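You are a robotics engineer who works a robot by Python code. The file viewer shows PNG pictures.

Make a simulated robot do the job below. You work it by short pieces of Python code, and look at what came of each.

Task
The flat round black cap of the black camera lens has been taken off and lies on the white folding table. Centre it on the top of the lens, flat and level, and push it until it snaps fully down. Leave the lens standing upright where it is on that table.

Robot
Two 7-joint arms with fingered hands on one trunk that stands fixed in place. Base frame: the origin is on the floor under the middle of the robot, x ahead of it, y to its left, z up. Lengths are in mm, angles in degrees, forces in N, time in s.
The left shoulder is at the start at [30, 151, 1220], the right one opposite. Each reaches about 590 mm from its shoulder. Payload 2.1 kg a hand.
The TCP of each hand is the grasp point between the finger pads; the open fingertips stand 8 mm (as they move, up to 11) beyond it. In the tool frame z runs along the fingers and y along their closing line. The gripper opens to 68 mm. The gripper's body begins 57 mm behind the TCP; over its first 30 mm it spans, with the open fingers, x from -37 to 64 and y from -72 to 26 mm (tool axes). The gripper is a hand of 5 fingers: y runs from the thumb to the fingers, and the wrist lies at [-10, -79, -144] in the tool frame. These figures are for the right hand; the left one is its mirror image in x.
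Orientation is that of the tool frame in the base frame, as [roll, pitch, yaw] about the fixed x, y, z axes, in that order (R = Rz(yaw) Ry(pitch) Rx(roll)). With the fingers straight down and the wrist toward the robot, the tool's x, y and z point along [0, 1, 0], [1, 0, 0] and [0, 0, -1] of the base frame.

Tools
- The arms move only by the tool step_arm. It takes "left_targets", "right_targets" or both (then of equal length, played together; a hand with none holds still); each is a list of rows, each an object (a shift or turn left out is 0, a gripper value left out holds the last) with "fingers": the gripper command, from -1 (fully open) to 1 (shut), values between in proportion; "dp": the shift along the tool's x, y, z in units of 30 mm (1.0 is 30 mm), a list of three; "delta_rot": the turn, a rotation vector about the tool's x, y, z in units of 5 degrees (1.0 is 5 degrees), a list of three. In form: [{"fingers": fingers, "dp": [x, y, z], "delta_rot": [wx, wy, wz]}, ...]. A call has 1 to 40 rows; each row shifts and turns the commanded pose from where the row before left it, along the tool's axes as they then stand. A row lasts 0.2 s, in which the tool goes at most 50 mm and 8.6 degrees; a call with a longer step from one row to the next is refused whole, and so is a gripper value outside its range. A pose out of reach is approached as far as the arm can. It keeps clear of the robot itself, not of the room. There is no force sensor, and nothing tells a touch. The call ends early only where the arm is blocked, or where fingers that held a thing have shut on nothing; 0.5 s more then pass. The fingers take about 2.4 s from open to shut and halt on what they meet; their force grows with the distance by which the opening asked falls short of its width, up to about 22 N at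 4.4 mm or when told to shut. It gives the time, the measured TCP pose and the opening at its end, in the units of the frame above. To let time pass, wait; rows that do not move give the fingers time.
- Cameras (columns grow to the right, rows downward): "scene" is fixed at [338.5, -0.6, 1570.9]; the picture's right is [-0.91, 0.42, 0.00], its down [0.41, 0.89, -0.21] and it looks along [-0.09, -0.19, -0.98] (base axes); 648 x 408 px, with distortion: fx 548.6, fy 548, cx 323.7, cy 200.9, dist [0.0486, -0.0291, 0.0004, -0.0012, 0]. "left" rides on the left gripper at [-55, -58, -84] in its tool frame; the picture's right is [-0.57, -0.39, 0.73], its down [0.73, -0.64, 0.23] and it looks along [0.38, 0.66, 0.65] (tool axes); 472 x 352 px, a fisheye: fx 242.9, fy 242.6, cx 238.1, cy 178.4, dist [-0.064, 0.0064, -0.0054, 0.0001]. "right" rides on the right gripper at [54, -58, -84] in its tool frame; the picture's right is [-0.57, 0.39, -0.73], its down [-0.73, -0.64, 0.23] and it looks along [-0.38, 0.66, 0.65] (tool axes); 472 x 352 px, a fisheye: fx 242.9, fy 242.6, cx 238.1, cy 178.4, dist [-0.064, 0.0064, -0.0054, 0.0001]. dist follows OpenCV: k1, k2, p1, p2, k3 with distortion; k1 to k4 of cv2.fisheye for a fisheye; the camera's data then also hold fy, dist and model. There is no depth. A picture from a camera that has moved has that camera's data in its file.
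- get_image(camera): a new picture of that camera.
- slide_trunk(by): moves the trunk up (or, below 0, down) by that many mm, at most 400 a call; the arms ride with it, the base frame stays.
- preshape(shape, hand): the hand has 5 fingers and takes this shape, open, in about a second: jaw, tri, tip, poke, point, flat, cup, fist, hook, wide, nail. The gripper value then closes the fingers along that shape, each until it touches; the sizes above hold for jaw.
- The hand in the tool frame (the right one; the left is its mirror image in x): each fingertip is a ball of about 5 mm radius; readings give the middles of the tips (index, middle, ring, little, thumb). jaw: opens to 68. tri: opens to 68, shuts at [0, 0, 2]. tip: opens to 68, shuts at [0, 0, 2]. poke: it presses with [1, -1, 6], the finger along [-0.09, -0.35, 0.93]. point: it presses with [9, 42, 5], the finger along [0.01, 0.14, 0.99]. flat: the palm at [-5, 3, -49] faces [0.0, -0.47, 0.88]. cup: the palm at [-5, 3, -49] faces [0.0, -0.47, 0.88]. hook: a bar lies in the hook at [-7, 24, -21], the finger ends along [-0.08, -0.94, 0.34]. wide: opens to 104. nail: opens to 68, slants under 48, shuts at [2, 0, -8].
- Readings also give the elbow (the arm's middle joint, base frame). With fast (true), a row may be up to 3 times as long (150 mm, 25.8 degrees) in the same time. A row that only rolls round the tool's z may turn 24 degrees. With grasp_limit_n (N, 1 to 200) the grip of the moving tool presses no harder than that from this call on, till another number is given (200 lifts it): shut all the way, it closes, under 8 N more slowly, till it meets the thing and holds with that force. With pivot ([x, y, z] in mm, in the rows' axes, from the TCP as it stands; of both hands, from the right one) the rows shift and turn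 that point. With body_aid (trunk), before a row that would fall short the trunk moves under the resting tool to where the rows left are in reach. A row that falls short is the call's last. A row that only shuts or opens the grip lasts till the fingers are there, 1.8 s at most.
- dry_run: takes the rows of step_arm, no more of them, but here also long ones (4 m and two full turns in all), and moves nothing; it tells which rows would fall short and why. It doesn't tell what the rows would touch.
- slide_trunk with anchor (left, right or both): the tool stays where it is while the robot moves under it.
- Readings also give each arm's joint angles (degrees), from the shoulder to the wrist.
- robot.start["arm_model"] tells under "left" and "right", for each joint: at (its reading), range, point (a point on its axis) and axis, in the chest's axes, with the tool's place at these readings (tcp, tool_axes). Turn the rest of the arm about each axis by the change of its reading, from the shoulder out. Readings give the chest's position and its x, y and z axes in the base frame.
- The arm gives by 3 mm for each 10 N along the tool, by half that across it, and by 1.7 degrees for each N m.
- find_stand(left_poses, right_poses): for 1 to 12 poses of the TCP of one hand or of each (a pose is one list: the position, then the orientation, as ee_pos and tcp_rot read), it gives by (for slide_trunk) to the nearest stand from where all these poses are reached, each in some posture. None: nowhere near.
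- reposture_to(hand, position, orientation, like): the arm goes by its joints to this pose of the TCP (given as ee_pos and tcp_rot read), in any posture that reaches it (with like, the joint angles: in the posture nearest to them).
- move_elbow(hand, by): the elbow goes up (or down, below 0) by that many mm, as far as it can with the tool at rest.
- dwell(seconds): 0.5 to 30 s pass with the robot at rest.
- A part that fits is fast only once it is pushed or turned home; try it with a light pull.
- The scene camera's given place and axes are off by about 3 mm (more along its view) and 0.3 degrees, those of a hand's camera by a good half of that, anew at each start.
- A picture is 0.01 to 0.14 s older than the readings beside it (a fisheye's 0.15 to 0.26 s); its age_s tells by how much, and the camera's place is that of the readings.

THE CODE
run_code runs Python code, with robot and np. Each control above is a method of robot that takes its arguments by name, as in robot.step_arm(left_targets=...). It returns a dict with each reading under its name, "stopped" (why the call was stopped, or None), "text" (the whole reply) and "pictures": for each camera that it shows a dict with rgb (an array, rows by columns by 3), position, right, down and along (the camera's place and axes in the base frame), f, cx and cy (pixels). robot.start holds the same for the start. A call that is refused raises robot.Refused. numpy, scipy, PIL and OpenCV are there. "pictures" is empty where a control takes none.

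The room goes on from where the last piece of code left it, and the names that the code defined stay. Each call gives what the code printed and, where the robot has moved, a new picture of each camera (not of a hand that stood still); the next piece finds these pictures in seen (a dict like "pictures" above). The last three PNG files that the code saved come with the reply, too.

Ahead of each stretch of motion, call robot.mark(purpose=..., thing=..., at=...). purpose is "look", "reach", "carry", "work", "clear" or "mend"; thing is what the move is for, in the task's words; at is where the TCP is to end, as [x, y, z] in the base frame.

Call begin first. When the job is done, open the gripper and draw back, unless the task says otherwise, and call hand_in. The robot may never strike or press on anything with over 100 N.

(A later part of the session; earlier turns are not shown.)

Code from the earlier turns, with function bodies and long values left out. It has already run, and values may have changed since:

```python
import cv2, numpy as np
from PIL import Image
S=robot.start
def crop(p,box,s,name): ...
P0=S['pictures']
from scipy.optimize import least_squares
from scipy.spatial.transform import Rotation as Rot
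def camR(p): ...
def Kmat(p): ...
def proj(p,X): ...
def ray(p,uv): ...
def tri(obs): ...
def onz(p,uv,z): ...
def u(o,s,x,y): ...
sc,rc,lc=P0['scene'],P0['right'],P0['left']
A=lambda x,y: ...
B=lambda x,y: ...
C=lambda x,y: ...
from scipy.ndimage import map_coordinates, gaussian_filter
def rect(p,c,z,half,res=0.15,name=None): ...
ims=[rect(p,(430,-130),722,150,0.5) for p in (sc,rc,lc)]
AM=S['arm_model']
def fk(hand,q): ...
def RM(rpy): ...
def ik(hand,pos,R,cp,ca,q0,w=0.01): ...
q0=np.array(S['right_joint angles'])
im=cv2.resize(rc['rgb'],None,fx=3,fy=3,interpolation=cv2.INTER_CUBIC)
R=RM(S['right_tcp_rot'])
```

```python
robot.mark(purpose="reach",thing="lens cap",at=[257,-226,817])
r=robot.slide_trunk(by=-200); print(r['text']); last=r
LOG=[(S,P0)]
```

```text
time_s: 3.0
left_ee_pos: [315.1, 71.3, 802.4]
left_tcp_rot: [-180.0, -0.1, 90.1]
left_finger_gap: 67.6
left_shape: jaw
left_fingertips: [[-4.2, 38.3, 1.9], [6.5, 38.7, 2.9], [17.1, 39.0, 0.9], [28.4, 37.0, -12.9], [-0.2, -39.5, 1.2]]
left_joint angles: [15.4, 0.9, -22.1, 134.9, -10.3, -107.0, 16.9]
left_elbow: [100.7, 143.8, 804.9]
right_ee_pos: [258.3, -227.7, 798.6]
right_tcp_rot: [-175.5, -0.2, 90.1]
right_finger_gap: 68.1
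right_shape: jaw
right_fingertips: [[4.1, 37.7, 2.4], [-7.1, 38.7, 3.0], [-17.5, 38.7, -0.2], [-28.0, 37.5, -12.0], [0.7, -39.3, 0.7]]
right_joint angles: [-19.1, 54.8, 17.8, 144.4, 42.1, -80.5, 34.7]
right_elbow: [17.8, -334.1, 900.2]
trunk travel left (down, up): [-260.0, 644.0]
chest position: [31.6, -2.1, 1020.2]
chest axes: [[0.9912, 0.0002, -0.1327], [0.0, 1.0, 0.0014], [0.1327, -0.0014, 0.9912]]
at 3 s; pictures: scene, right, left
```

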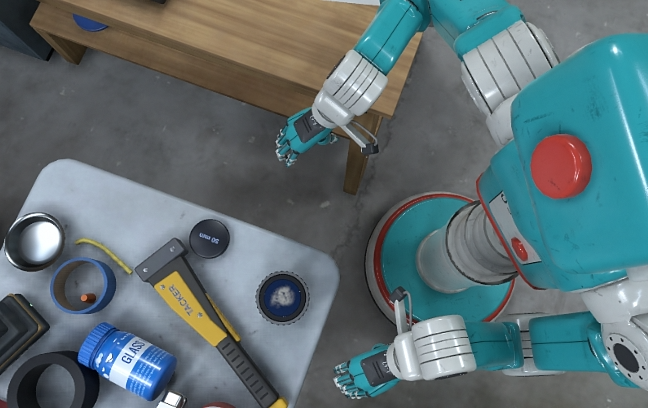

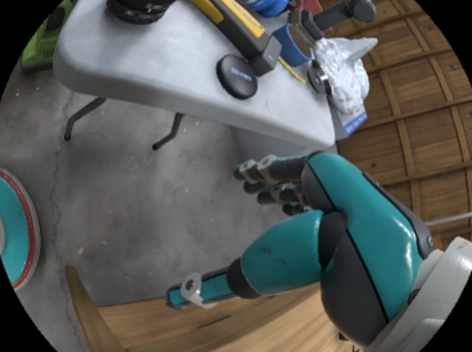

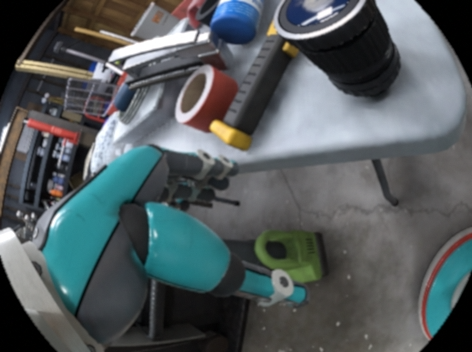

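```python
P1=dict(seen); LOG.append((last,P1))
crop(P1['left'],(265,0,415,105),8,'a.png')
crop(P1['right'],(200,35,290,115),11,'b.png')
ims=[rect(P1['right'],(449,-183),730,50,0.2),rect(P1['left'],(380,-50),802,50,0.2)]
Image.fromarray(np.hstack(ims)).save('c.png')
```

```text
at 3 s; pictures: a.png, b.png, c.png
```

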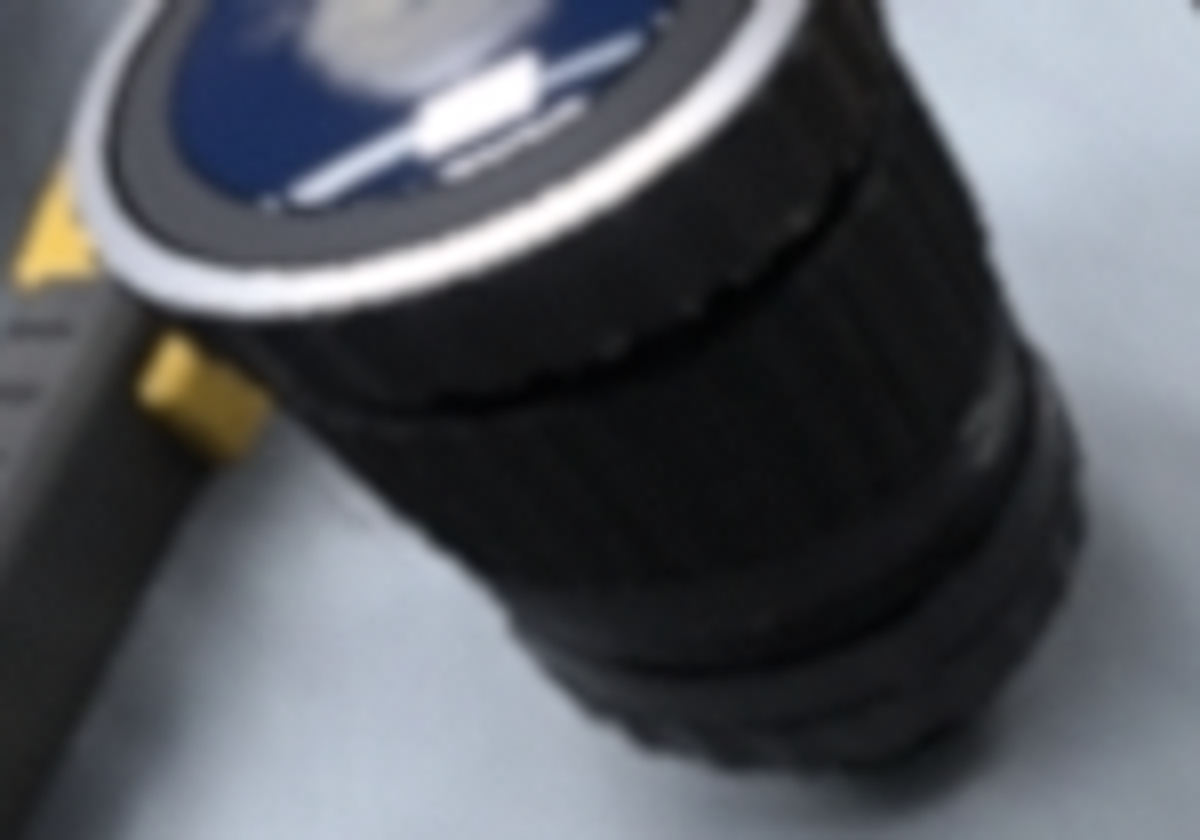

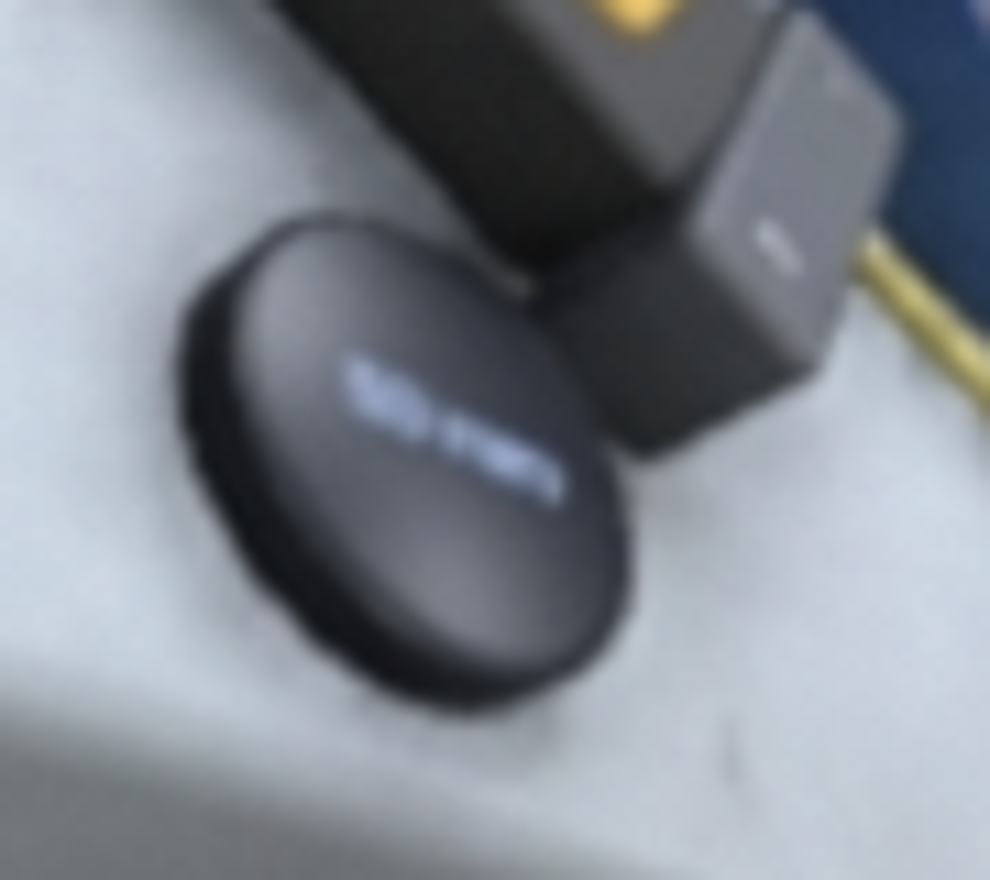

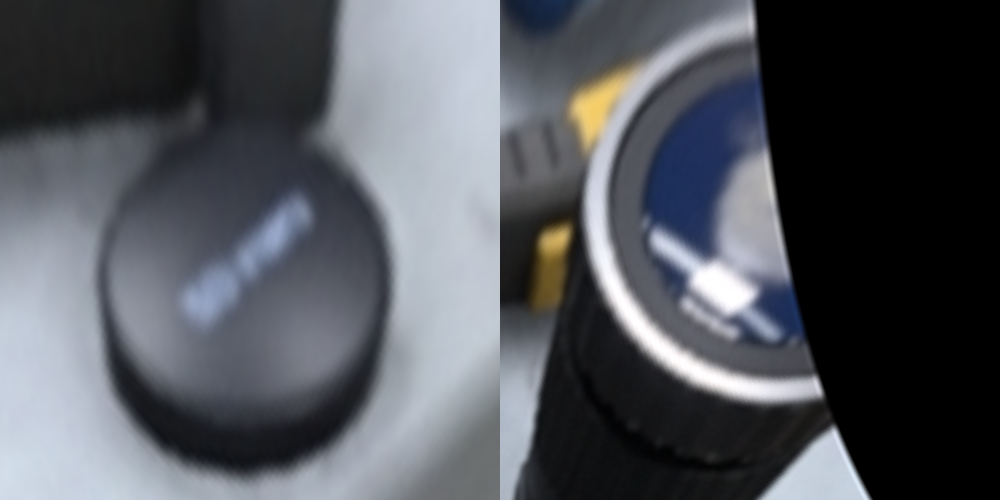

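```python
from scipy.spatial.transform import Slerp
from scipy.interpolate import CubicSpline
def rows_from(p0,R0,poses,fingers=None):
    rows=[];p=np.array(p0,float);R=R0
    for i,(pp,RR) in enumerate(poses):
        row={"dp":(R.T@(pp-p)/30).tolist(),"delta_rot":(np.degrees(Rot.from_matrix(R.T@RR).as_rotvec())/5).tolist()}
        if fingers is not None: row["fingers"]=float(fingers[i] if hasattr(fingers,'__len__') else fingers)
        rows.append(row);p=pp;R=RR
    return rows
def ease(n):
    t=np.arange(1,n+1)/n; return t*t*(3-2*t)
def bez(ctrl,s):
    c=np.array(ctrl,float)
    while len(c)>1: c=c[:-1]*(1-s)+c[1:]*s
    return c[0]
def path(p0,R0,p1,R1,n,via=()):
    sl=Slerp([0,1],Rot.from_matrix([R0,R1]))
    return [(bez([p0,*via,p1],s),sl(min(s,1)).as_matrix()) for s in ease(n)]
def pose(r,h='right'): return np.array(r[h+'_ee_pos'],float),RM(r[h+'_tcp_rot'])
def show(r,h='right'):
    print('stopped',r['stopped'],'t',r['time_s'])
    for k in r:
        if k.startswith(h) or k=='chest position': print(' ',k,r[k])
p,R=pose(last)
p1=np.array([449,-183,778.]);R1=RM([180,0,32])
rows=rows_from(p,R,path(p,R,p1,R1,12,via=[(400,-205,815)]),-1)
d=robot.dry_run(right_targets=rows);print(d['text'])
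```

```text
every row is in reach
right fingertips at the last pose, as now bent (base frame): [[472.0, -211.0, 776.0], [463.0, -218.0, 775.0], [454.0, -224.0, 778.0], [445.0, -227.0, 790.0], [428.0, -148.0, 777.0]]
at 3 s; pictures: scene
```

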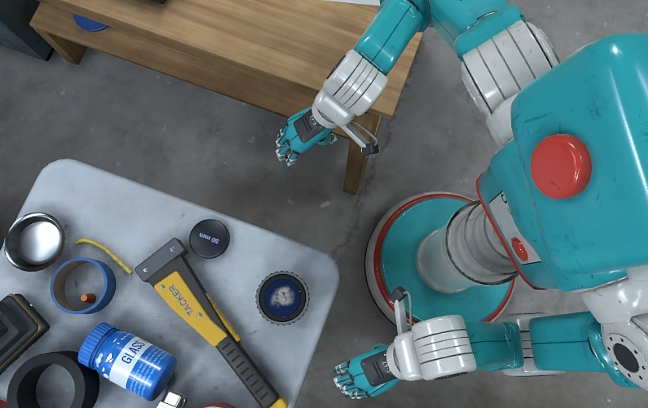

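```python
robot.mark(purpose="reach",thing="lens cap",at=p1.tolist())
last=robot.step_arm(right_targets=rows); show(last); CMD=(p1,R1)
```

```text
stopped None t 6.2
  right_ee_pos [447.4, -181.8, 778.1]
  right_tcp_rot [179.9, 0.2, 32.1]
  right_finger_gap 68.1
  right_shape jaw
  right_fingertips [[4.1, 37.7, 2.4], [-7.1, 38.7, 3.0], [-17.5, 38.7, -0.2], [-28.2, 37.0, -13.0], [0.7, -39.3, 0.7]]
  right_joint angles [51.0, 15.9, -31.8, 77.9, -4.0, -102.2, 74.9]
  right_elbow [211.3, -195.1, 880.0]
  right joints allow a turn about the tool's z of [40.0, -130.0]
  chest position [32.4, -0.3, 1020.8]
at 6 s; pictures: scene, right
```

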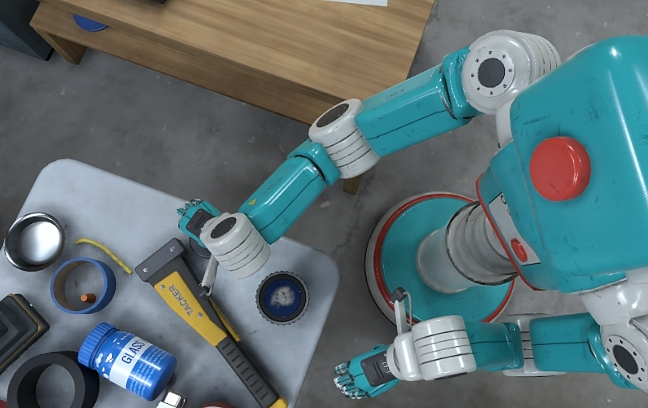

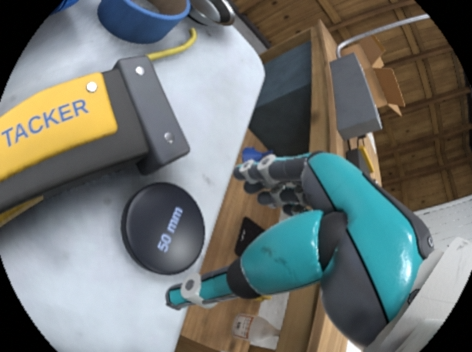

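```python
P2=dict(seen); LOG.append((last,P2))
np.set_printoptions(precision=2,suppress=True,linewidth=160)
V={'s0':(P0['scene'],'scene'),'r0':(P0['right'],'right'),'l0':(P0['left'],'left'),'r1':(P1['right'],'right'),'l1':(P1['left'],'left'),'r2':(P2['right'],'right')}
for (rr,PP) in LOG:
    p,R=pose(rr); c=PP['right']; print(R.T@(c['position']-p), (camR(c)@R).ravel())
def sheet(c,z,half,res,views):
    return np.hstack([rect(V[v][0],c,z,half,res) for v in views])
a=sheet((510,-130),752,80,0.27,['s0','r0','l0']);b=sheet((510,-130),752,80,0.27,['r1','l1','r2'])
Image.fromarray(np.vstack([a,b])).save('a.png')
a=sheet((500,-200),723,130,0.44,['s0','r0','l0']);b=sheet((500,-200),723,130,0.44,['r1','l1','r2'])
Image.fromarray(np.vstack([a,b])).save('b.png')
crop(P2['right'],(105,135,295,320),6,'c.png')
```

```text
[ 53.8  -60.21 -85.01] [-0.56  0.39 -0.73 -0.73 -0.64  0.23 -0.38  0.66  0.65]
[ 55.5  -59.82 -84.47] [-0.57  0.39 -0.73 -0.73 -0.64  0.23 -0.38  0.66  0.65]
[ 53.6  -58.11 -85.69] [-0.57  0.39 -0.73 -0.73 -0.64  0.23 -0.38  0.66  0.65]
at 6 s; pictures: a.png, b.png, c.png
```

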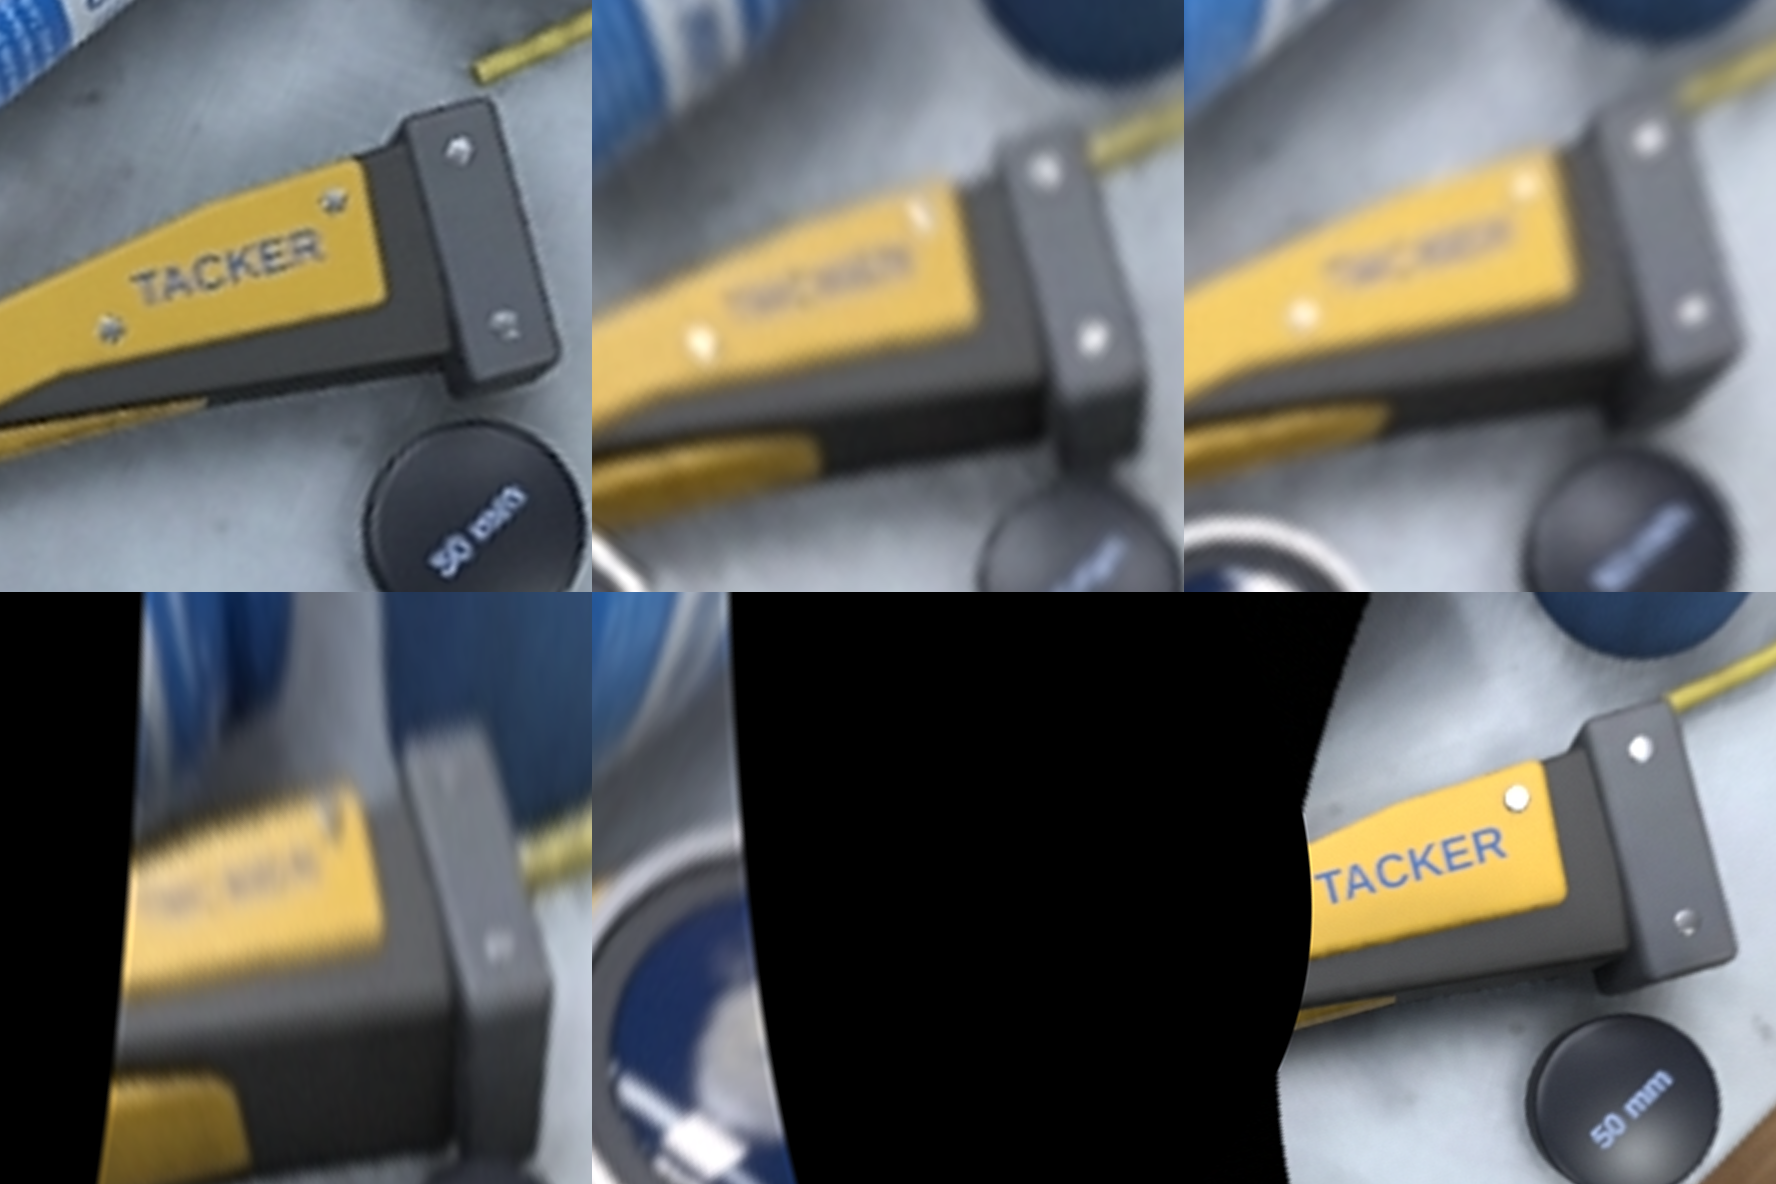

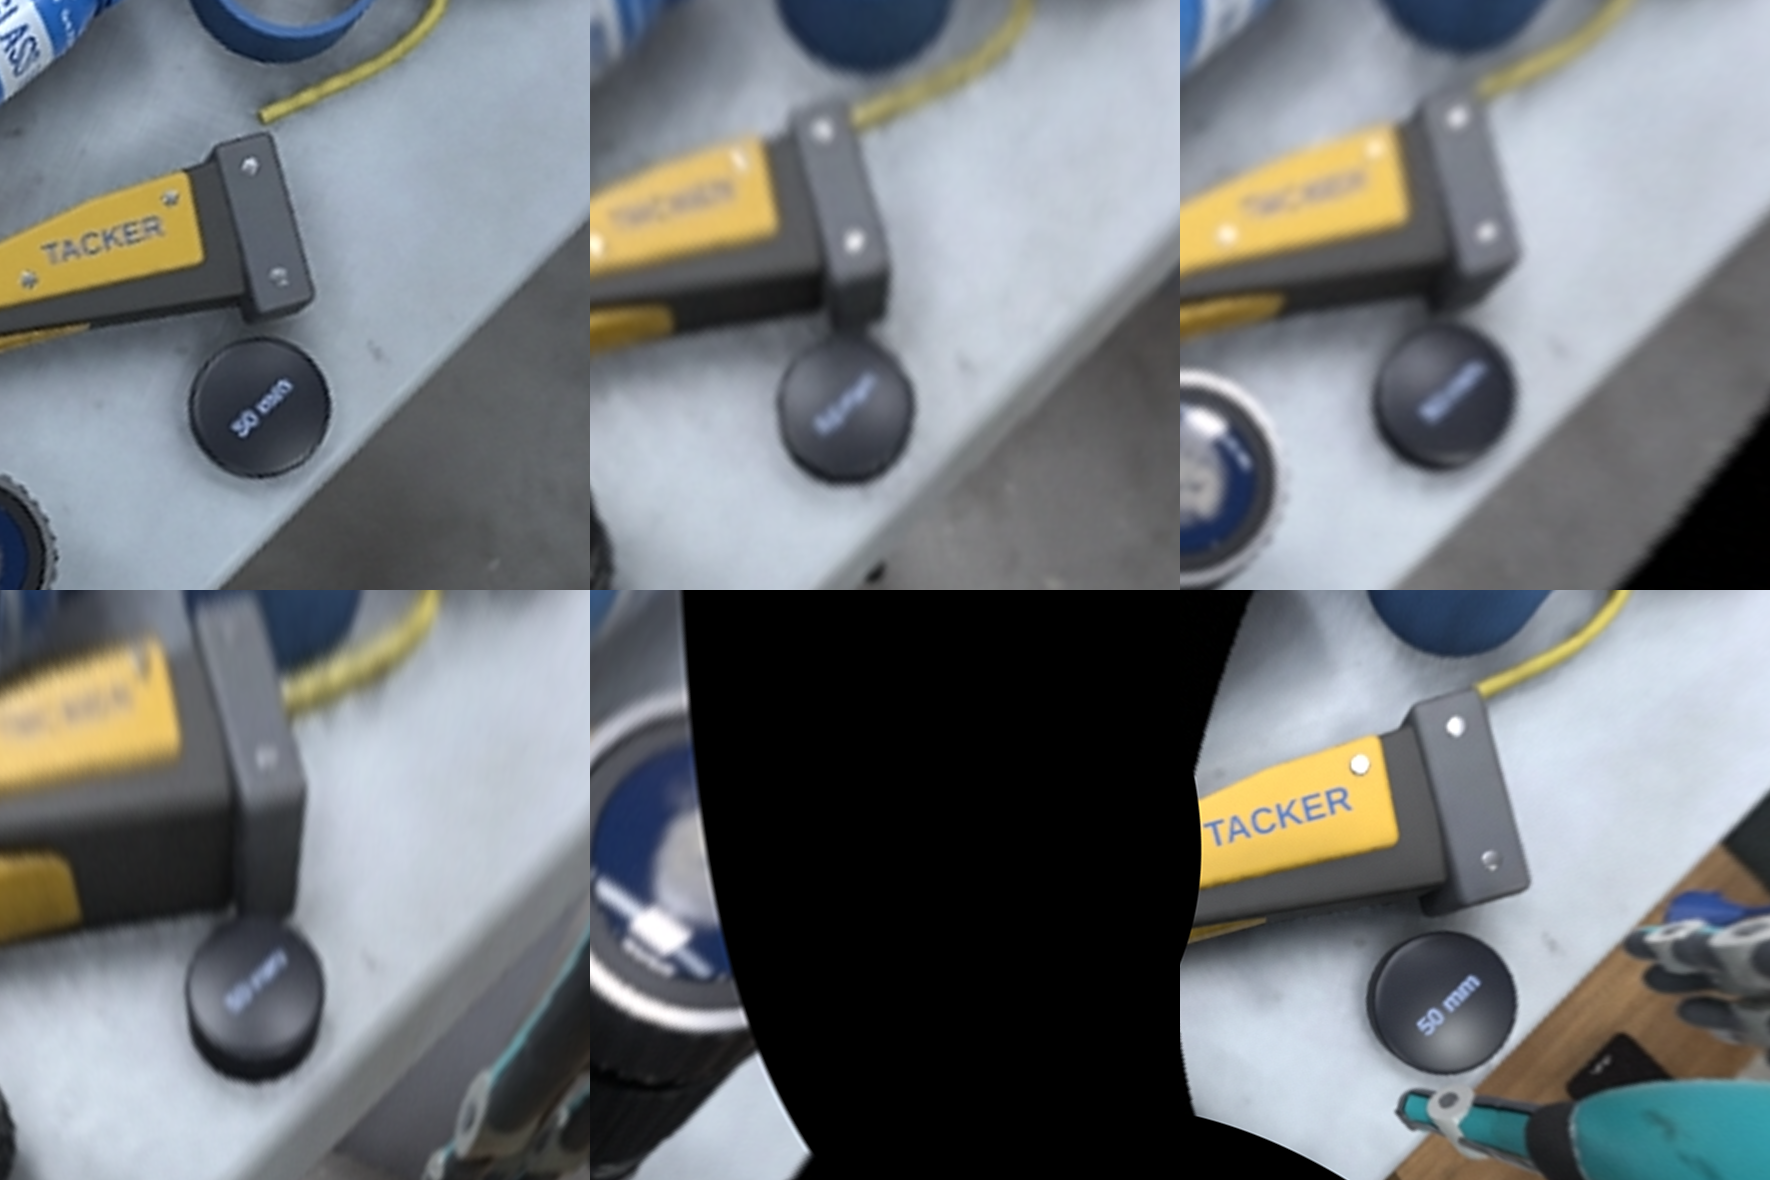

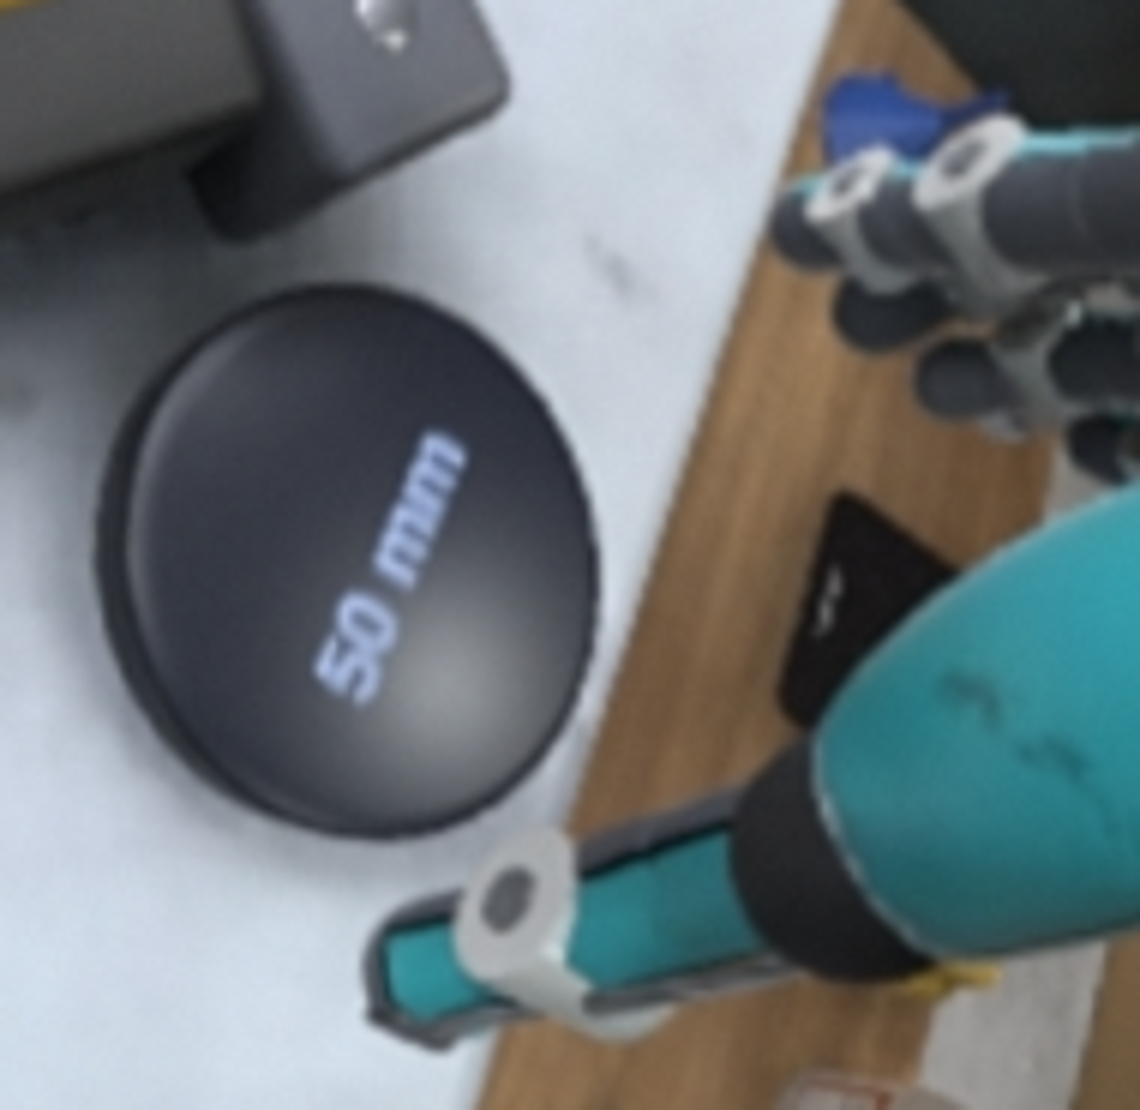

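```python
def lin(im): return (im.astype(float)/255)**2.2
def gray(im): return im.astype(np.float32).mean(2)
def yel(im): im=im.astype(np.float32); return im[...,0]-im[...,2]
def match(c,z,half,ref,views,ch=gray,res=0.2,srch=9,blur=3):
    T=cv2.GaussianBlur(ch(rect(V[ref][0],c,z,half,res)),(0,0),blur); out={}
    for v in views:
        I=ch(rect(V[v][0],c,z,half+srch,res))
        m=cv2.matchTemplate(I,T,cv2.TM_CCOEFF_NORMED); _,mx,_,loc=cv2.minMaxLoc(m)
        o=(I.shape[0]-T.shape[0])/2
        X=np.array([c[0]-(loc[1]-o)*res,c[1]-(loc[0]-o)*res,z])
        out[v]=proj(V[v][0],X)[0]; print(v,X[:2]-c,round(mx,2),end=' | ')
    print(); return (np.array([*c,z],float),out)
F={}
allv=['s0','r0','l0','r1','r2']
F['text']=match((449,-183),731,16,'r2',allv,ch=lambda im:(lambda g:g-cv2.GaussianBlur(g,(0,0),20))(im[...,2].astype(np.float32)))
F['tacker']=match((518,-124),750,10,'r2',['s0','r0','l0','r2'],ch=yel,srch=7)
F['yc']=match((508,-153),750,7,'r2',allv,ch=yel)
F['speck']=match((475,-235),722,8,'r2',allv,srch=5)
F['wire']=match((615,-255),724,14,'r2',allv,ch=yel)
F['smudge']=match((376,-50),801,13,'s0',['s0','r0','l0'],srch=7)
F['yc2']=match((476,-37),750,7,'s0',['s0','r0','l0'],ch=yel)
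def pick(c,z,res,n,d):
    return (None,{v:proj(V[v][0],[c[0]-(py%n-n/2+.5)*res,c[1]-(px%n-n/2+.5)*res,z])[0] for v,(px,py) in d.items()})
F['rA']=pick((510,-130),752,.27,592,dict(s0=(459,150),r0=(1045,171),l0=(1648,137),r1=(447,775),r2=(1640,748)))
F['rB']=pick((510,-130),752,.27,592,dict(s0=(505,325),r0=(1093,340),l0=(1693,310),r1=(499,945),r2=(1687,921)))
F['rC']=pick((510,-130),752,.27,592,dict(s0=(334,201),r0=(920,215),l0=(1524,187),r1=(328,815),r2=(1517,798)))
F['rD']=pick((510,-130),752,.27,592,dict(s0=(111,329),r0=(702,344),l0=(1303,316)))
for k in F:
    X,e=tri([(V[v][0],uv) for v,uv in F[k][1].items()]); F[k]=(X,F[k][1]); print(k,X,np.array(e).ravel())
def radial(p,c,z,r0,r1,angs,mode,ch=gray):
    g=ch(p['rgb']); rs=np.arange(r0,r1,0.05); out=[]
    for a in np.radians(angs):
        uv=proj(p,np.c_[c[0]+rs*np.cos(a),c[1]+rs*np.sin(a),np.full(len(rs),z)])
        if uv[:,0].min()<1 or uv[:,1].min()<1 or uv[:,0].max()>g.shape[1]-2 or uv[:,1].max()>g.shape[0]-2: continue
        s=map_coordinates(g,[uv[:,1],uv[:,0]],order=3)
        if mode=='peak': f=gaussian_filter(s,12)
        elif mode=='up': f=gaussian_filter(s,6,order=1)
        else: f=-gaussian_filter(s,6,order=1)
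        i=np.argmax(f)
        if 3<i<len(rs)-4: out.append(uv[i])
    return np.array(out)
E={}
ang=np.arange(0,360,8)
for v,c in (('s0',(379,-49.5)),('r0',(378.5,-48.5)),('l0',(384,-51.5)),('l1',(385,-53))):
    E[v]=(radial(V[v][0],c,802,27,36.5,ang,'up'),radial(V[v][0],c,802,30,40,ang,'peak'))
def overlay(p,box,s,sets):
    im=np.array(Image.fromarray(p['rgb']).crop(box).resize(((box[2]-box[0])*s,(box[3]-box[1])*s),Image.BICUBIC))
    for pts,col in sets:
        for q in pts: cv2.circle(im,(int(round((q[0]-box[0]+.5)*s-.5)),int(round((q[1]-box[1]+.5)*s-.5))),2,col,-1)
    return im
bx={'s0':(243,258,323,338),'r0':(48,44,128,124),'l0':(356,86,436,166),'l1':(265,-10,365,90)}
ims=[overlay(V[v][0],bx[v],5 if v!='l1' else 4,[(E[v][0],(255,0,0)),(E[v][1],(0,255,0))]) for v in bx]
Image.fromarray(np.hstack(ims)).save('a.png')
CE={'s0':radial(sc,(449.5,-183),729,27,35,ang,'up'),'r0':radial(rc,(446,-183),730,26,37,np.arange(48,320,8),'up'),'l0':radial(lc,(451,-183),730,26,37,np.arange(48,350,8),'up'),'r1':radial(V['r1'][0],(440,-182),730,25,40,np.arange(64,312,8),'up'),'r2':radial(V['r2'][0],(449.5,-182),727,26,37,ang,'up')}
bc={'s0':(180,208,240,268),'r0':(115,112,175,172),'l0':(382,38,442,98),'r1':(207,47,267,107),'r2':(113,178,213,278)}
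ims=[overlay(V[v][0],bc[v],5 if v!='r2' else 3,[(CE[v],(255,0,0))]) for v in bc]
Image.fromarray(np.hstack(ims)).save('b.png')
```

```text
s0 [ 1.2 -0.4] 0.92 | r0 [-1.8  1. ] 0.81 | l0 [ 4.8 -2. ] 0.82 | r1 [-2.8  1.2] 0.9 | r2 [0. 0.] 0.98 | 
s0 [ 1.  -0.4] 0.92 | r0 [-2.   0.8] 0.81 | l0 [ 5.4 -2.4] 0.81 | r2 [0. 0.] 0.99 | 
s0 [ 1.2 -0.2] 0.99 | r0 [-3.8  0.2] 0.97 | l0 [ 4.  -2.2] 0.96 | r1 [-8.4  0.8] 0.96 | r2 [0. 0.] 1.0 | 
s0 [ 1.  -1.6] 0.97 | r0 [-4.2 -0.6] 0.94 | l0 [ 3.  -2.6] 0.95 | r1 [-5.   1.6] 0.88 | r2 [0. 0.] 1.0 | 
s0 [0.2 0. ] 1.0 | r0 [-4.4  2.8] 0.94 | l0 [ 4.8 -2. ] 0.94 | r1 [-6.6  4.4] 0.88 | r2 [0. 0.] 1.0 | 
s0 [0. 0.] 1.0 | r0 [1.6 1.6] 0.79 | l0 [ 6.2 -3.4] 0.97 | 
s0 [0. 0.] 1.0 | r0 [-6.4 -0.2] 0.97 | l0 [ 1.8 -1.6] 0.99 | 
text [ 449.79 -182.86  730.72] [ 0.42  0.23  1.09 -0.37  1.28  1.85  1.67 -0.14 -0.76 -1.11]
tacker [ 517.87 -123.9   752.12] [ 0.47 -0.08  1.34 -0.65  1.11  1.4   0.44 -1.68]
yc [ 509.3  -153.38  747.49] [ 0.34  0.06  1.14 -0.41  1.1   2.03  1.9   0.34 -1.2  -0.4 ]
speck [ 475.69 -236.49  719.78] [ 0.57  0.24  1.11 -0.79  0.98  1.55  1.5   0.73 -0.67 -0.47]
wire [ 615.   -253.86  723.57] [ 0.49  0.65  1.2  -0.3   1.05  1.41  1.57  0.45 -1.11  0.01]
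smudge [376.2  -50.57 807.75] [-0.65 -0.51  1.15 -1.1   1.21  2.07]
yc2 [475.48 -37.16 748.27] [ 0.5  -0.3   1.9  -0.7   0.83  1.82]
rA [ 549.08 -173.34  750.4 ] [ 0.67  0.53  1.31 -0.54  1.22  1.82  1.93  0.75 -1.36 -0.35]
rB [ 502.26 -186.37  750.33] [ 0.21  0.32  1.12 -0.41  1.58  1.74  1.61  0.02 -1.45 -1.05]
rC [ 535.22 -139.76  751.32] [ 0.48  0.34  1.17 -0.2   1.14  1.78  1.51  0.27 -0.96 -0.91]
rD [500.37 -80.42 752.82] [ 0.19 -0.33  1.55 -0.74  0.91  1.57]
at 6 s; pictures: a.png, b.png
```

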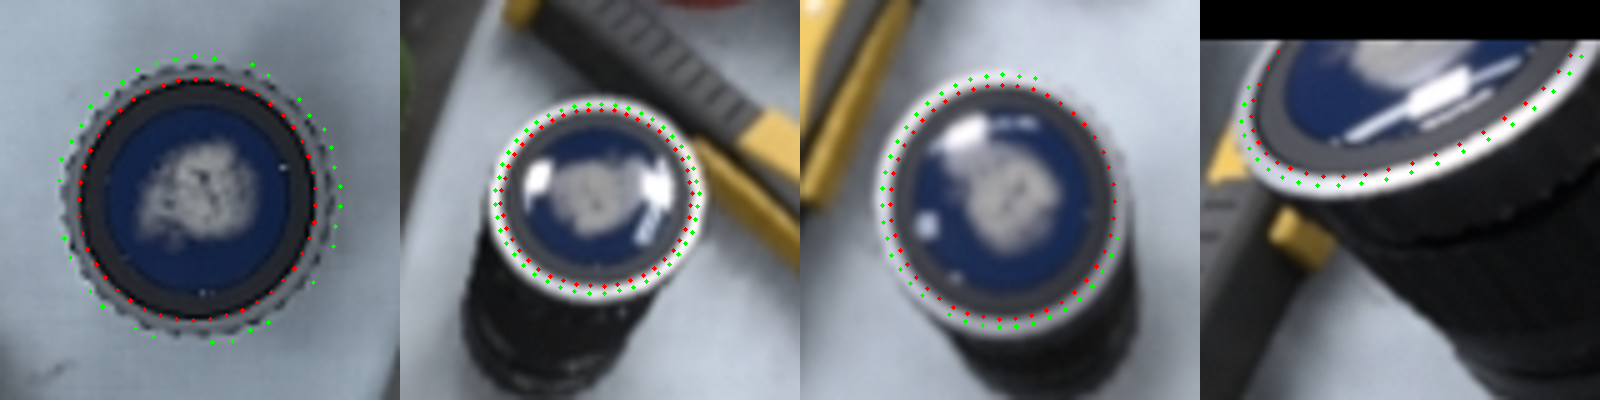

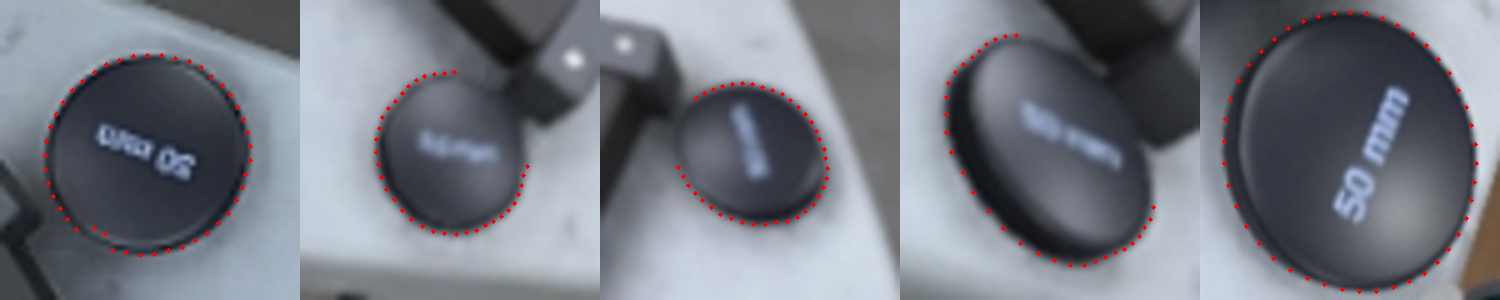

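```python
def adj(p,m,n=np.zeros(6)):
    R=camR(p); q=dict(p); q['position']=p['position']+R.T@m[:3]+n[:3]
    R2=Rot.from_rotvec(np.radians(m[3:]+n[3:])).as_matrix()@R
    q['right'],q['down'],q['along']=R2; return q
def cyl(p,uv,c,z0,z1):
    a=onz(p,uv,z0)[:,:2]-c;b=onz(p,uv,z1)[:,:2]-c;d=b-a
    t=np.clip(-(a*d).sum(1)/((d*d).sum(1)+1e-9),0,1); return np.linalg.norm(a+t[:,None]*d,axis=1)
def pxres(fun,uv):
    f=fun(uv); g=np.hypot(fun(uv+[.2,0])-f,fun(uv+[0,.2])-f)/.2; return f/g
class Par:
    def __init__(s): s.x=[];s.i={}
    def add(s,k,v): v=np.atleast_1d(v).astype(float); s.i[k]=slice(len(s.x),len(s.x)+len(v)); s.x+=list(v)
    def get(s,x): return {k:x[i] for k,i in s.i.items()}
def BA(sp=0.6,sa=0.1,verbose=True):
    Q=Par()
    for c in ('scene','right','left'): Q.add(c,np.zeros(6))
    for v in V:
        if V[v][1]!='scene': Q.add('n'+v,np.zeros(6))
    for k in F: Q.add(k,F[k][0])
    Q.add('cap',[449,-183,721,730,31]);Q.add('lens',[380,-50,802,32,34]);Q.add('bias',[0,0])
    def cams(g): return {v:adj(p,g[c],g.get('n'+v,np.zeros(6))) for v,(p,c) in V.items()}
    def f(x):
        g=Q.get(x);C=cams(g);r=[]
        r.append(g['scene']/[2,2,4,.2,.2,.2]);r.append(g['right']/[1.2,1.2,2.2,.12,.12,.12]);r.append(g['left']/[1.2,1.2,2.2,.12,.12,.12]);r.append(g['bias']/.3)
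        for v in V:
            if V[v][1]!='scene': r.append(g['n'+v]/[sp,sp,sp,sa,sa,sa])
        for k in F:
            for v,uv in F[k][1].items(): r.append((proj(C[v],g[k])[0]-uv)/.3)
        c=g['cap'];L=g['lens']
        for v,uv in CE.items(): r.append((pxres(lambda w:cyl(C[v],w,c[:2],c[2],c[3])-c[4],uv)+g['bias'][int(v[0]!='s')])/.5)
        for v,(a,b) in E.items():
            r.append((pxres(lambda w:cyl(C[v],w,L[:2],L[2],L[2])-L[3],a)+g['bias'][int(v[0]!='s')])/.5)
        r.append([(g['speck'][2]-c[2])/.5,(g['text'][2]-c[3]-.7)/.7])
        return np.concatenate(r)
    s=least_squares(f,Q.x,loss='soft_l1',f_scale=2); g=Q.get(s.x); sd=Q.get(np.sqrt(np.diag(np.linalg.inv(s.jac.T@s.jac))))
    if verbose:
        print('cost',s.cost,len(s.fun))
        for k in g:
            if k not in F or k in('speck','text','smudge'): print(k,g[k],sd[k])
    return g,cams(g)
g,CC=BA(0.6,0.1); g0,_=BA(0.05,0.01)
for i in range(2):
    r=robot.get_image(camera='right'); print(r['pictures']['right']['position'],r.get('right_ee_pos'))
print(P2['right']['position'])
```

```text
Traceback (most recent call last):
  File "code13", line 41, in <module>
    g,CC=BA(0.6,0.1); g0,_=BA(0.05,0.01)
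         ~~^^^^^^^^^
  File "code13", line 35, in BA
    s=least_squares(f,Q.x,loss='soft_l1',f_scale=2); g=Q.get(s.x); sd=Q.get(np.sqrt(np.diag(np.linalg.inv(s.jac.T@s.jac))))
                                                                                            ~~~~~~~~~~~~~^^^^^^^^^^^^^^^
numpy.linalg.LinAlgError: Singular matrix
at 6 s; pictures: none, as the robot has not moved
```

```python
def BA(sp=0.6,sa=0.1,verbose=True,extra=None):
    Q=Par()
    for c in ('scene','right','left'): Q.add(c,np.zeros(6))
    for v in V:
        if V[v][1]!='scene': Q.add('n'+v,np.zeros(6))
    for k in F: Q.add(k,F[k][0])
    Q.add('cap',[449,-183,721,730,31]);Q.add('lens',[380,-50,802,32]);Q.add('bias',[0,0])
    def cams(g): return {v:adj(p,g[c],g.get('n'+v,np.zeros(6))) for v,(p,c) in V.items()}
    def f(x):
        g=Q.get(x);C=cams(g);r=[]
        r.append(g['scene']/[2,2,4,.2,.2,.2]);r.append(g['right']/[1.2,1.2,2.2,.12,.12,.12]);r.append(g['left']/[1.2,1.2,2.2,.12,.12,.12]);r.append(g['bias']/.3)
        for v in V:
            if V[v][1]!='scene': r.append(g['n'+v]/[sp,sp,sp,sa,sa,sa])
        for k in F:
            for v,uv in F[k][1].items(): r.append((proj(C[v],g[k])[0]-uv)/.3)
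        c=g['cap'];L=g['lens']
        for v,uv in CE.items(): r.append((pxres(lambda w:cyl(C[v],w,c[:2],c[2],c[3])-c[4],uv)+g['bias'][int(v[0]!='s')])/.5)
        for v,(a,b) in E.items():
            r.append((pxres(lambda w:cyl(C[v],w,L[:2],L[2],L[2])-L[3],a)+g['bias'][int(v[0]!='s')])/.5)
        r.append([(g['speck'][2]-c[2])/.5,(g['text'][2]-c[3]-.7)/.7])
        return np.concatenate(r)
    s=least_squares(f,Q.x,loss='soft_l1',f_scale=2); g=Q.get(s.x); sd=Q.get(np.sqrt(np.diag(np.linalg.pinv(s.jac.T@s.jac))))
    if verbose:
        print('cost',s.cost,len(s.fun))
        for k in g:
            if k not in F or k in('speck','text','smudge'): print(k,g[k],sd[k])
    return g,cams(g)
F['smudge'][1].pop('r0')
g,CC=BA(0.8,0.15); g0,_=BA(0.05,0.01)
for i in range(2):
    r=robot.get_image(camera='right'); print(r['pictures']['right']['position'],r.get('right_ee_pos'))
print(P2['right']['position'])
```

```text
cost 51.83123379289262 498
scene [-0.38 -0.37  5.76 -0.    0.03  0.12] [1.56 1.59 2.64 0.12 0.12 0.12]
right [ 0.97 -0.59 -0.27  0.01 -0.16 -0.08] [1.04 0.84 1.13 0.1  0.12 0.1 ]
left [ 0.32  1.5  -0.62  0.03 -0.09  0.01] [0.99 1.13 1.25 0.11 0.11 0.1 ]
nr0 [-0.02 -0.05  0.07 -0.03 -0.09 -0.03] [0.68 0.69 0.72 0.1  0.11 0.12]
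nl0 [-0.45  0.23  0.09  0.05 -0.11 -0.01] [0.7  0.66 0.72 0.12 0.13 0.12]
nr1 [ 0.29 -0.15  0.79  0.04 -0.14 -0.22] [0.68 0.67 0.76 0.12 0.13 0.15]
nl1 [-0.04  0.07 -0.27 -0.01 -0.03  0.03] [0.68 0.65 0.72 0.14 0.14 0.15]
nr2 [ 0.2   0.02 -0.45 -0.    0.    0.1 ] [0.75 0.69 0.68 0.12 0.13 0.12]
text [ 449.48 -183.28  732.73] [1.   0.92 1.49]
speck [ 475.28 -236.35  722.39] [1.06 0.97 1.54]
smudge [375.17 -50.63 810.08] [1.   1.01 1.95]
cap [ 449.06 -183.65  722.37  730.85   30.29] [0.99 0.9  1.5  1.49 0.18]
lens [378.69 -50.39 806.63  32.23] [0.91 0.95 1.38 0.19]
bias [0.01 0.24] [0.11 0.1 ]
cost 74.4743116748678 498
scene [-0.2  -0.69  1.61  0.02 -0.09  0.1 ] [1.52 1.56 1.95 0.11 0.11 0.11]
right [ 0.86  0.95 -2.3  -0.15 -0.24 -0.25] [0.96 0.56 0.84 0.08 0.07 0.08]
left [-0.5   4.18 -1.79 -0.01 -0.18  0.02] [0.89 0.87 0.94 0.09 0.06 0.08]
nr0 [-0.02  0.01 -0.01  0.    0.01  0.  ] [0.05 0.05 0.05 0.01 0.01 0.01]
nl0 [-0. -0.  0. -0. -0.  0.] [0.05 0.05 0.05 0.01 0.01 0.01]
nr1 [ 0.02 -0.01  0.05 -0.   -0.01 -0.01] [0.05 0.05 0.06 0.01 0.01 0.01]
nl1 [ 0.    0.01 -0.    0.    0.    0.  ] [0.05 0.05 0.05 0.01 0.01 0.01]
nr2 [ 0.    0.   -0.03  0.    0.    0.  ] [0.05 0.05 0.05 0.01 0.01 0.01]
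text [ 448.27 -182.46  732.81] [0.49 0.5  1.2 ]
speck [ 474.23 -235.91  722.49] [0.48 0.51 1.21]
smudge [374.09 -49.35 810.19] [0.69 0.69 1.81]
cap [ 447.89 -182.81  722.27  731.11   30.62] [0.47 0.46 1.19 1.17 0.14]
lens [377.63 -49.15 806.85  32.58] [0.54 0.59 1.14 0.15]
bias [0.16 0.39] [0.1  0.09]
[ 462.1 -103.8  863.5] None
[ 462.1 -103.8  863.5] None
[ 462.1 -103.8  863.5]
at 6 s; pictures: none, as the robot has not moved
```

```python
Rm=Rot.from_matrix([camR(PP['right'])@pose(rr)[1] for rr,PP in LOG]).mean().as_matrix()
print(Rm)
def toolcam(pic,m):
    q=dict(pic); q['position']=np.array([54.3,-58.4,-84.4]); q['right'],q['down'],q['along']=Rm; return adj(q,m)
for gg in (g,g0):
    tc=toolcam(P2['right'],gg['right']); wc=adj(P2['right'],gg['right'],gg['nr2'])
    Rt=camR(wc).T@camR(tc); pt=wc['position']-Rt@tc['position']
    print(tc['position'],'tool',pt,Rot.from_matrix(Rt).as_euler('xyz',degrees=True),'cap in tool',Rt.T@(gg['cap'][:3]-pt))
def ball(cam,c,r=5):
    d=np.array(c)-cam['position'];d/=np.linalg.norm(d);a=np.cross(d,[1,0,0]);a/=np.linalg.norm(a);b=np.cross(d,a)
    t=np.linspace(0,2*np.pi,24);return proj(cam,c+r*(np.outer(np.cos(t),a)+np.outer(np.sin(t),b)))
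sets=[]
for gg,col in ((g,(255,0,0)),(g0,(255,255,0))):
    tc=toolcam(P2['right'],gg['right'])
    for t in last['right_fingertips']: sets.append((ball(tc,np.array(t)),col))
Image.fromarray(overlay(P0['right'],(150,140,300,320),7,sets)).save('a.png')
```

```text
[[-0.57  0.39 -0.73]
 [-0.73 -0.64  0.23]
 [-0.38  0.66  0.65]]
[ 54.28 -57.83 -85.41] tool [ 447.23 -182.4   778.94] [179.89   0.18  32.12] cap in tool [ 1.06  1.92 56.57]
[ 53.98 -60.2  -86.3 ] tool [ 447.05 -182.39  779.32] [179.85   0.11  32.06] cap in tool [ 0.6   0.66 57.05]
at 6 s; pictures: a.png
```

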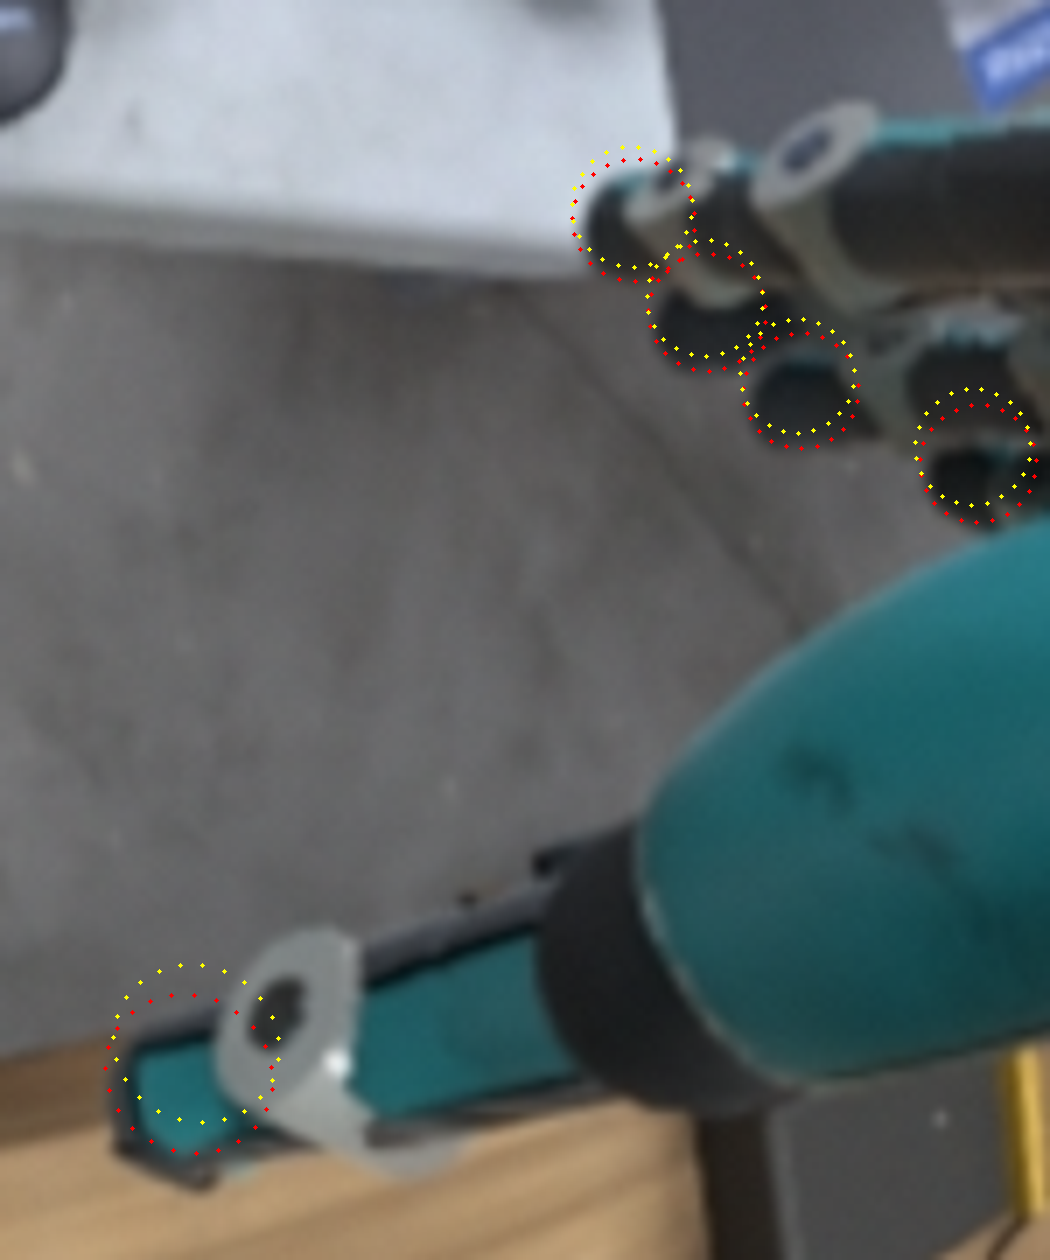

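```python
TC=toolcam(P2['right'],g['right'])
CMD=(np.array([447.3,-182.3,778.9]),RM([179.9,0.15,32.1]))
def go(p1,R1,n,via=(),fingers=None,dry=False,**kw):
    global CMD,last
    p1=np.array(p1,float)
    rows=rows_from(*CMD,path(*CMD,p1,R1,n,via),fingers)
    if dry: print(robot.dry_run(right_targets=rows)['text']); return
    last=robot.step_arm(right_targets=rows,**kw); CMD=(p1,R1); print('cmd',p1,Rot.from_matrix(R1).as_euler('xyz',degrees=True)); show(last)
pg=CMD[0]+CMD[1]@[3.2,2.5,49.0]
Rg=RM([180,0,32])@Rot.from_euler('x',-1.2,degrees=True).as_matrix()
robot.mark(purpose="reach",thing="lens cap",at=pg.tolist())
go(pg,Rg,7,via=[pg+[0,0,30],pg+[0,0,15]],fingers=-1)
```

```text
cmd [ 451.28 -182.86  729.9 ] [178.8   0.   32. ]
stopped None t 7.9
  right_ee_pos [452.8, -182.5, 729.3]
  right_tcp_rot [179.0, 0.3, 32.1]
  right_finger_gap 68.1
  right_shape jaw
  right_fingertips [[4.1, 37.7, 2.4], [-7.1, 38.7, 3.0], [-17.5, 38.7, -0.2], [-28.2, 37.0, -13.0], [0.7, -39.3, 0.7]]
  right_joint angles [48.6, 13.4, -33.4, 66.8, -6.9, -90.8, 79.0]
  right_elbow [204.9, -188.8, 868.9]
  right joints allow a turn about the tool's z of [30.0, -120.0]
  chest position [32.4, -0.2, 1020.8]
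at 8 s; pictures: scene, right
```

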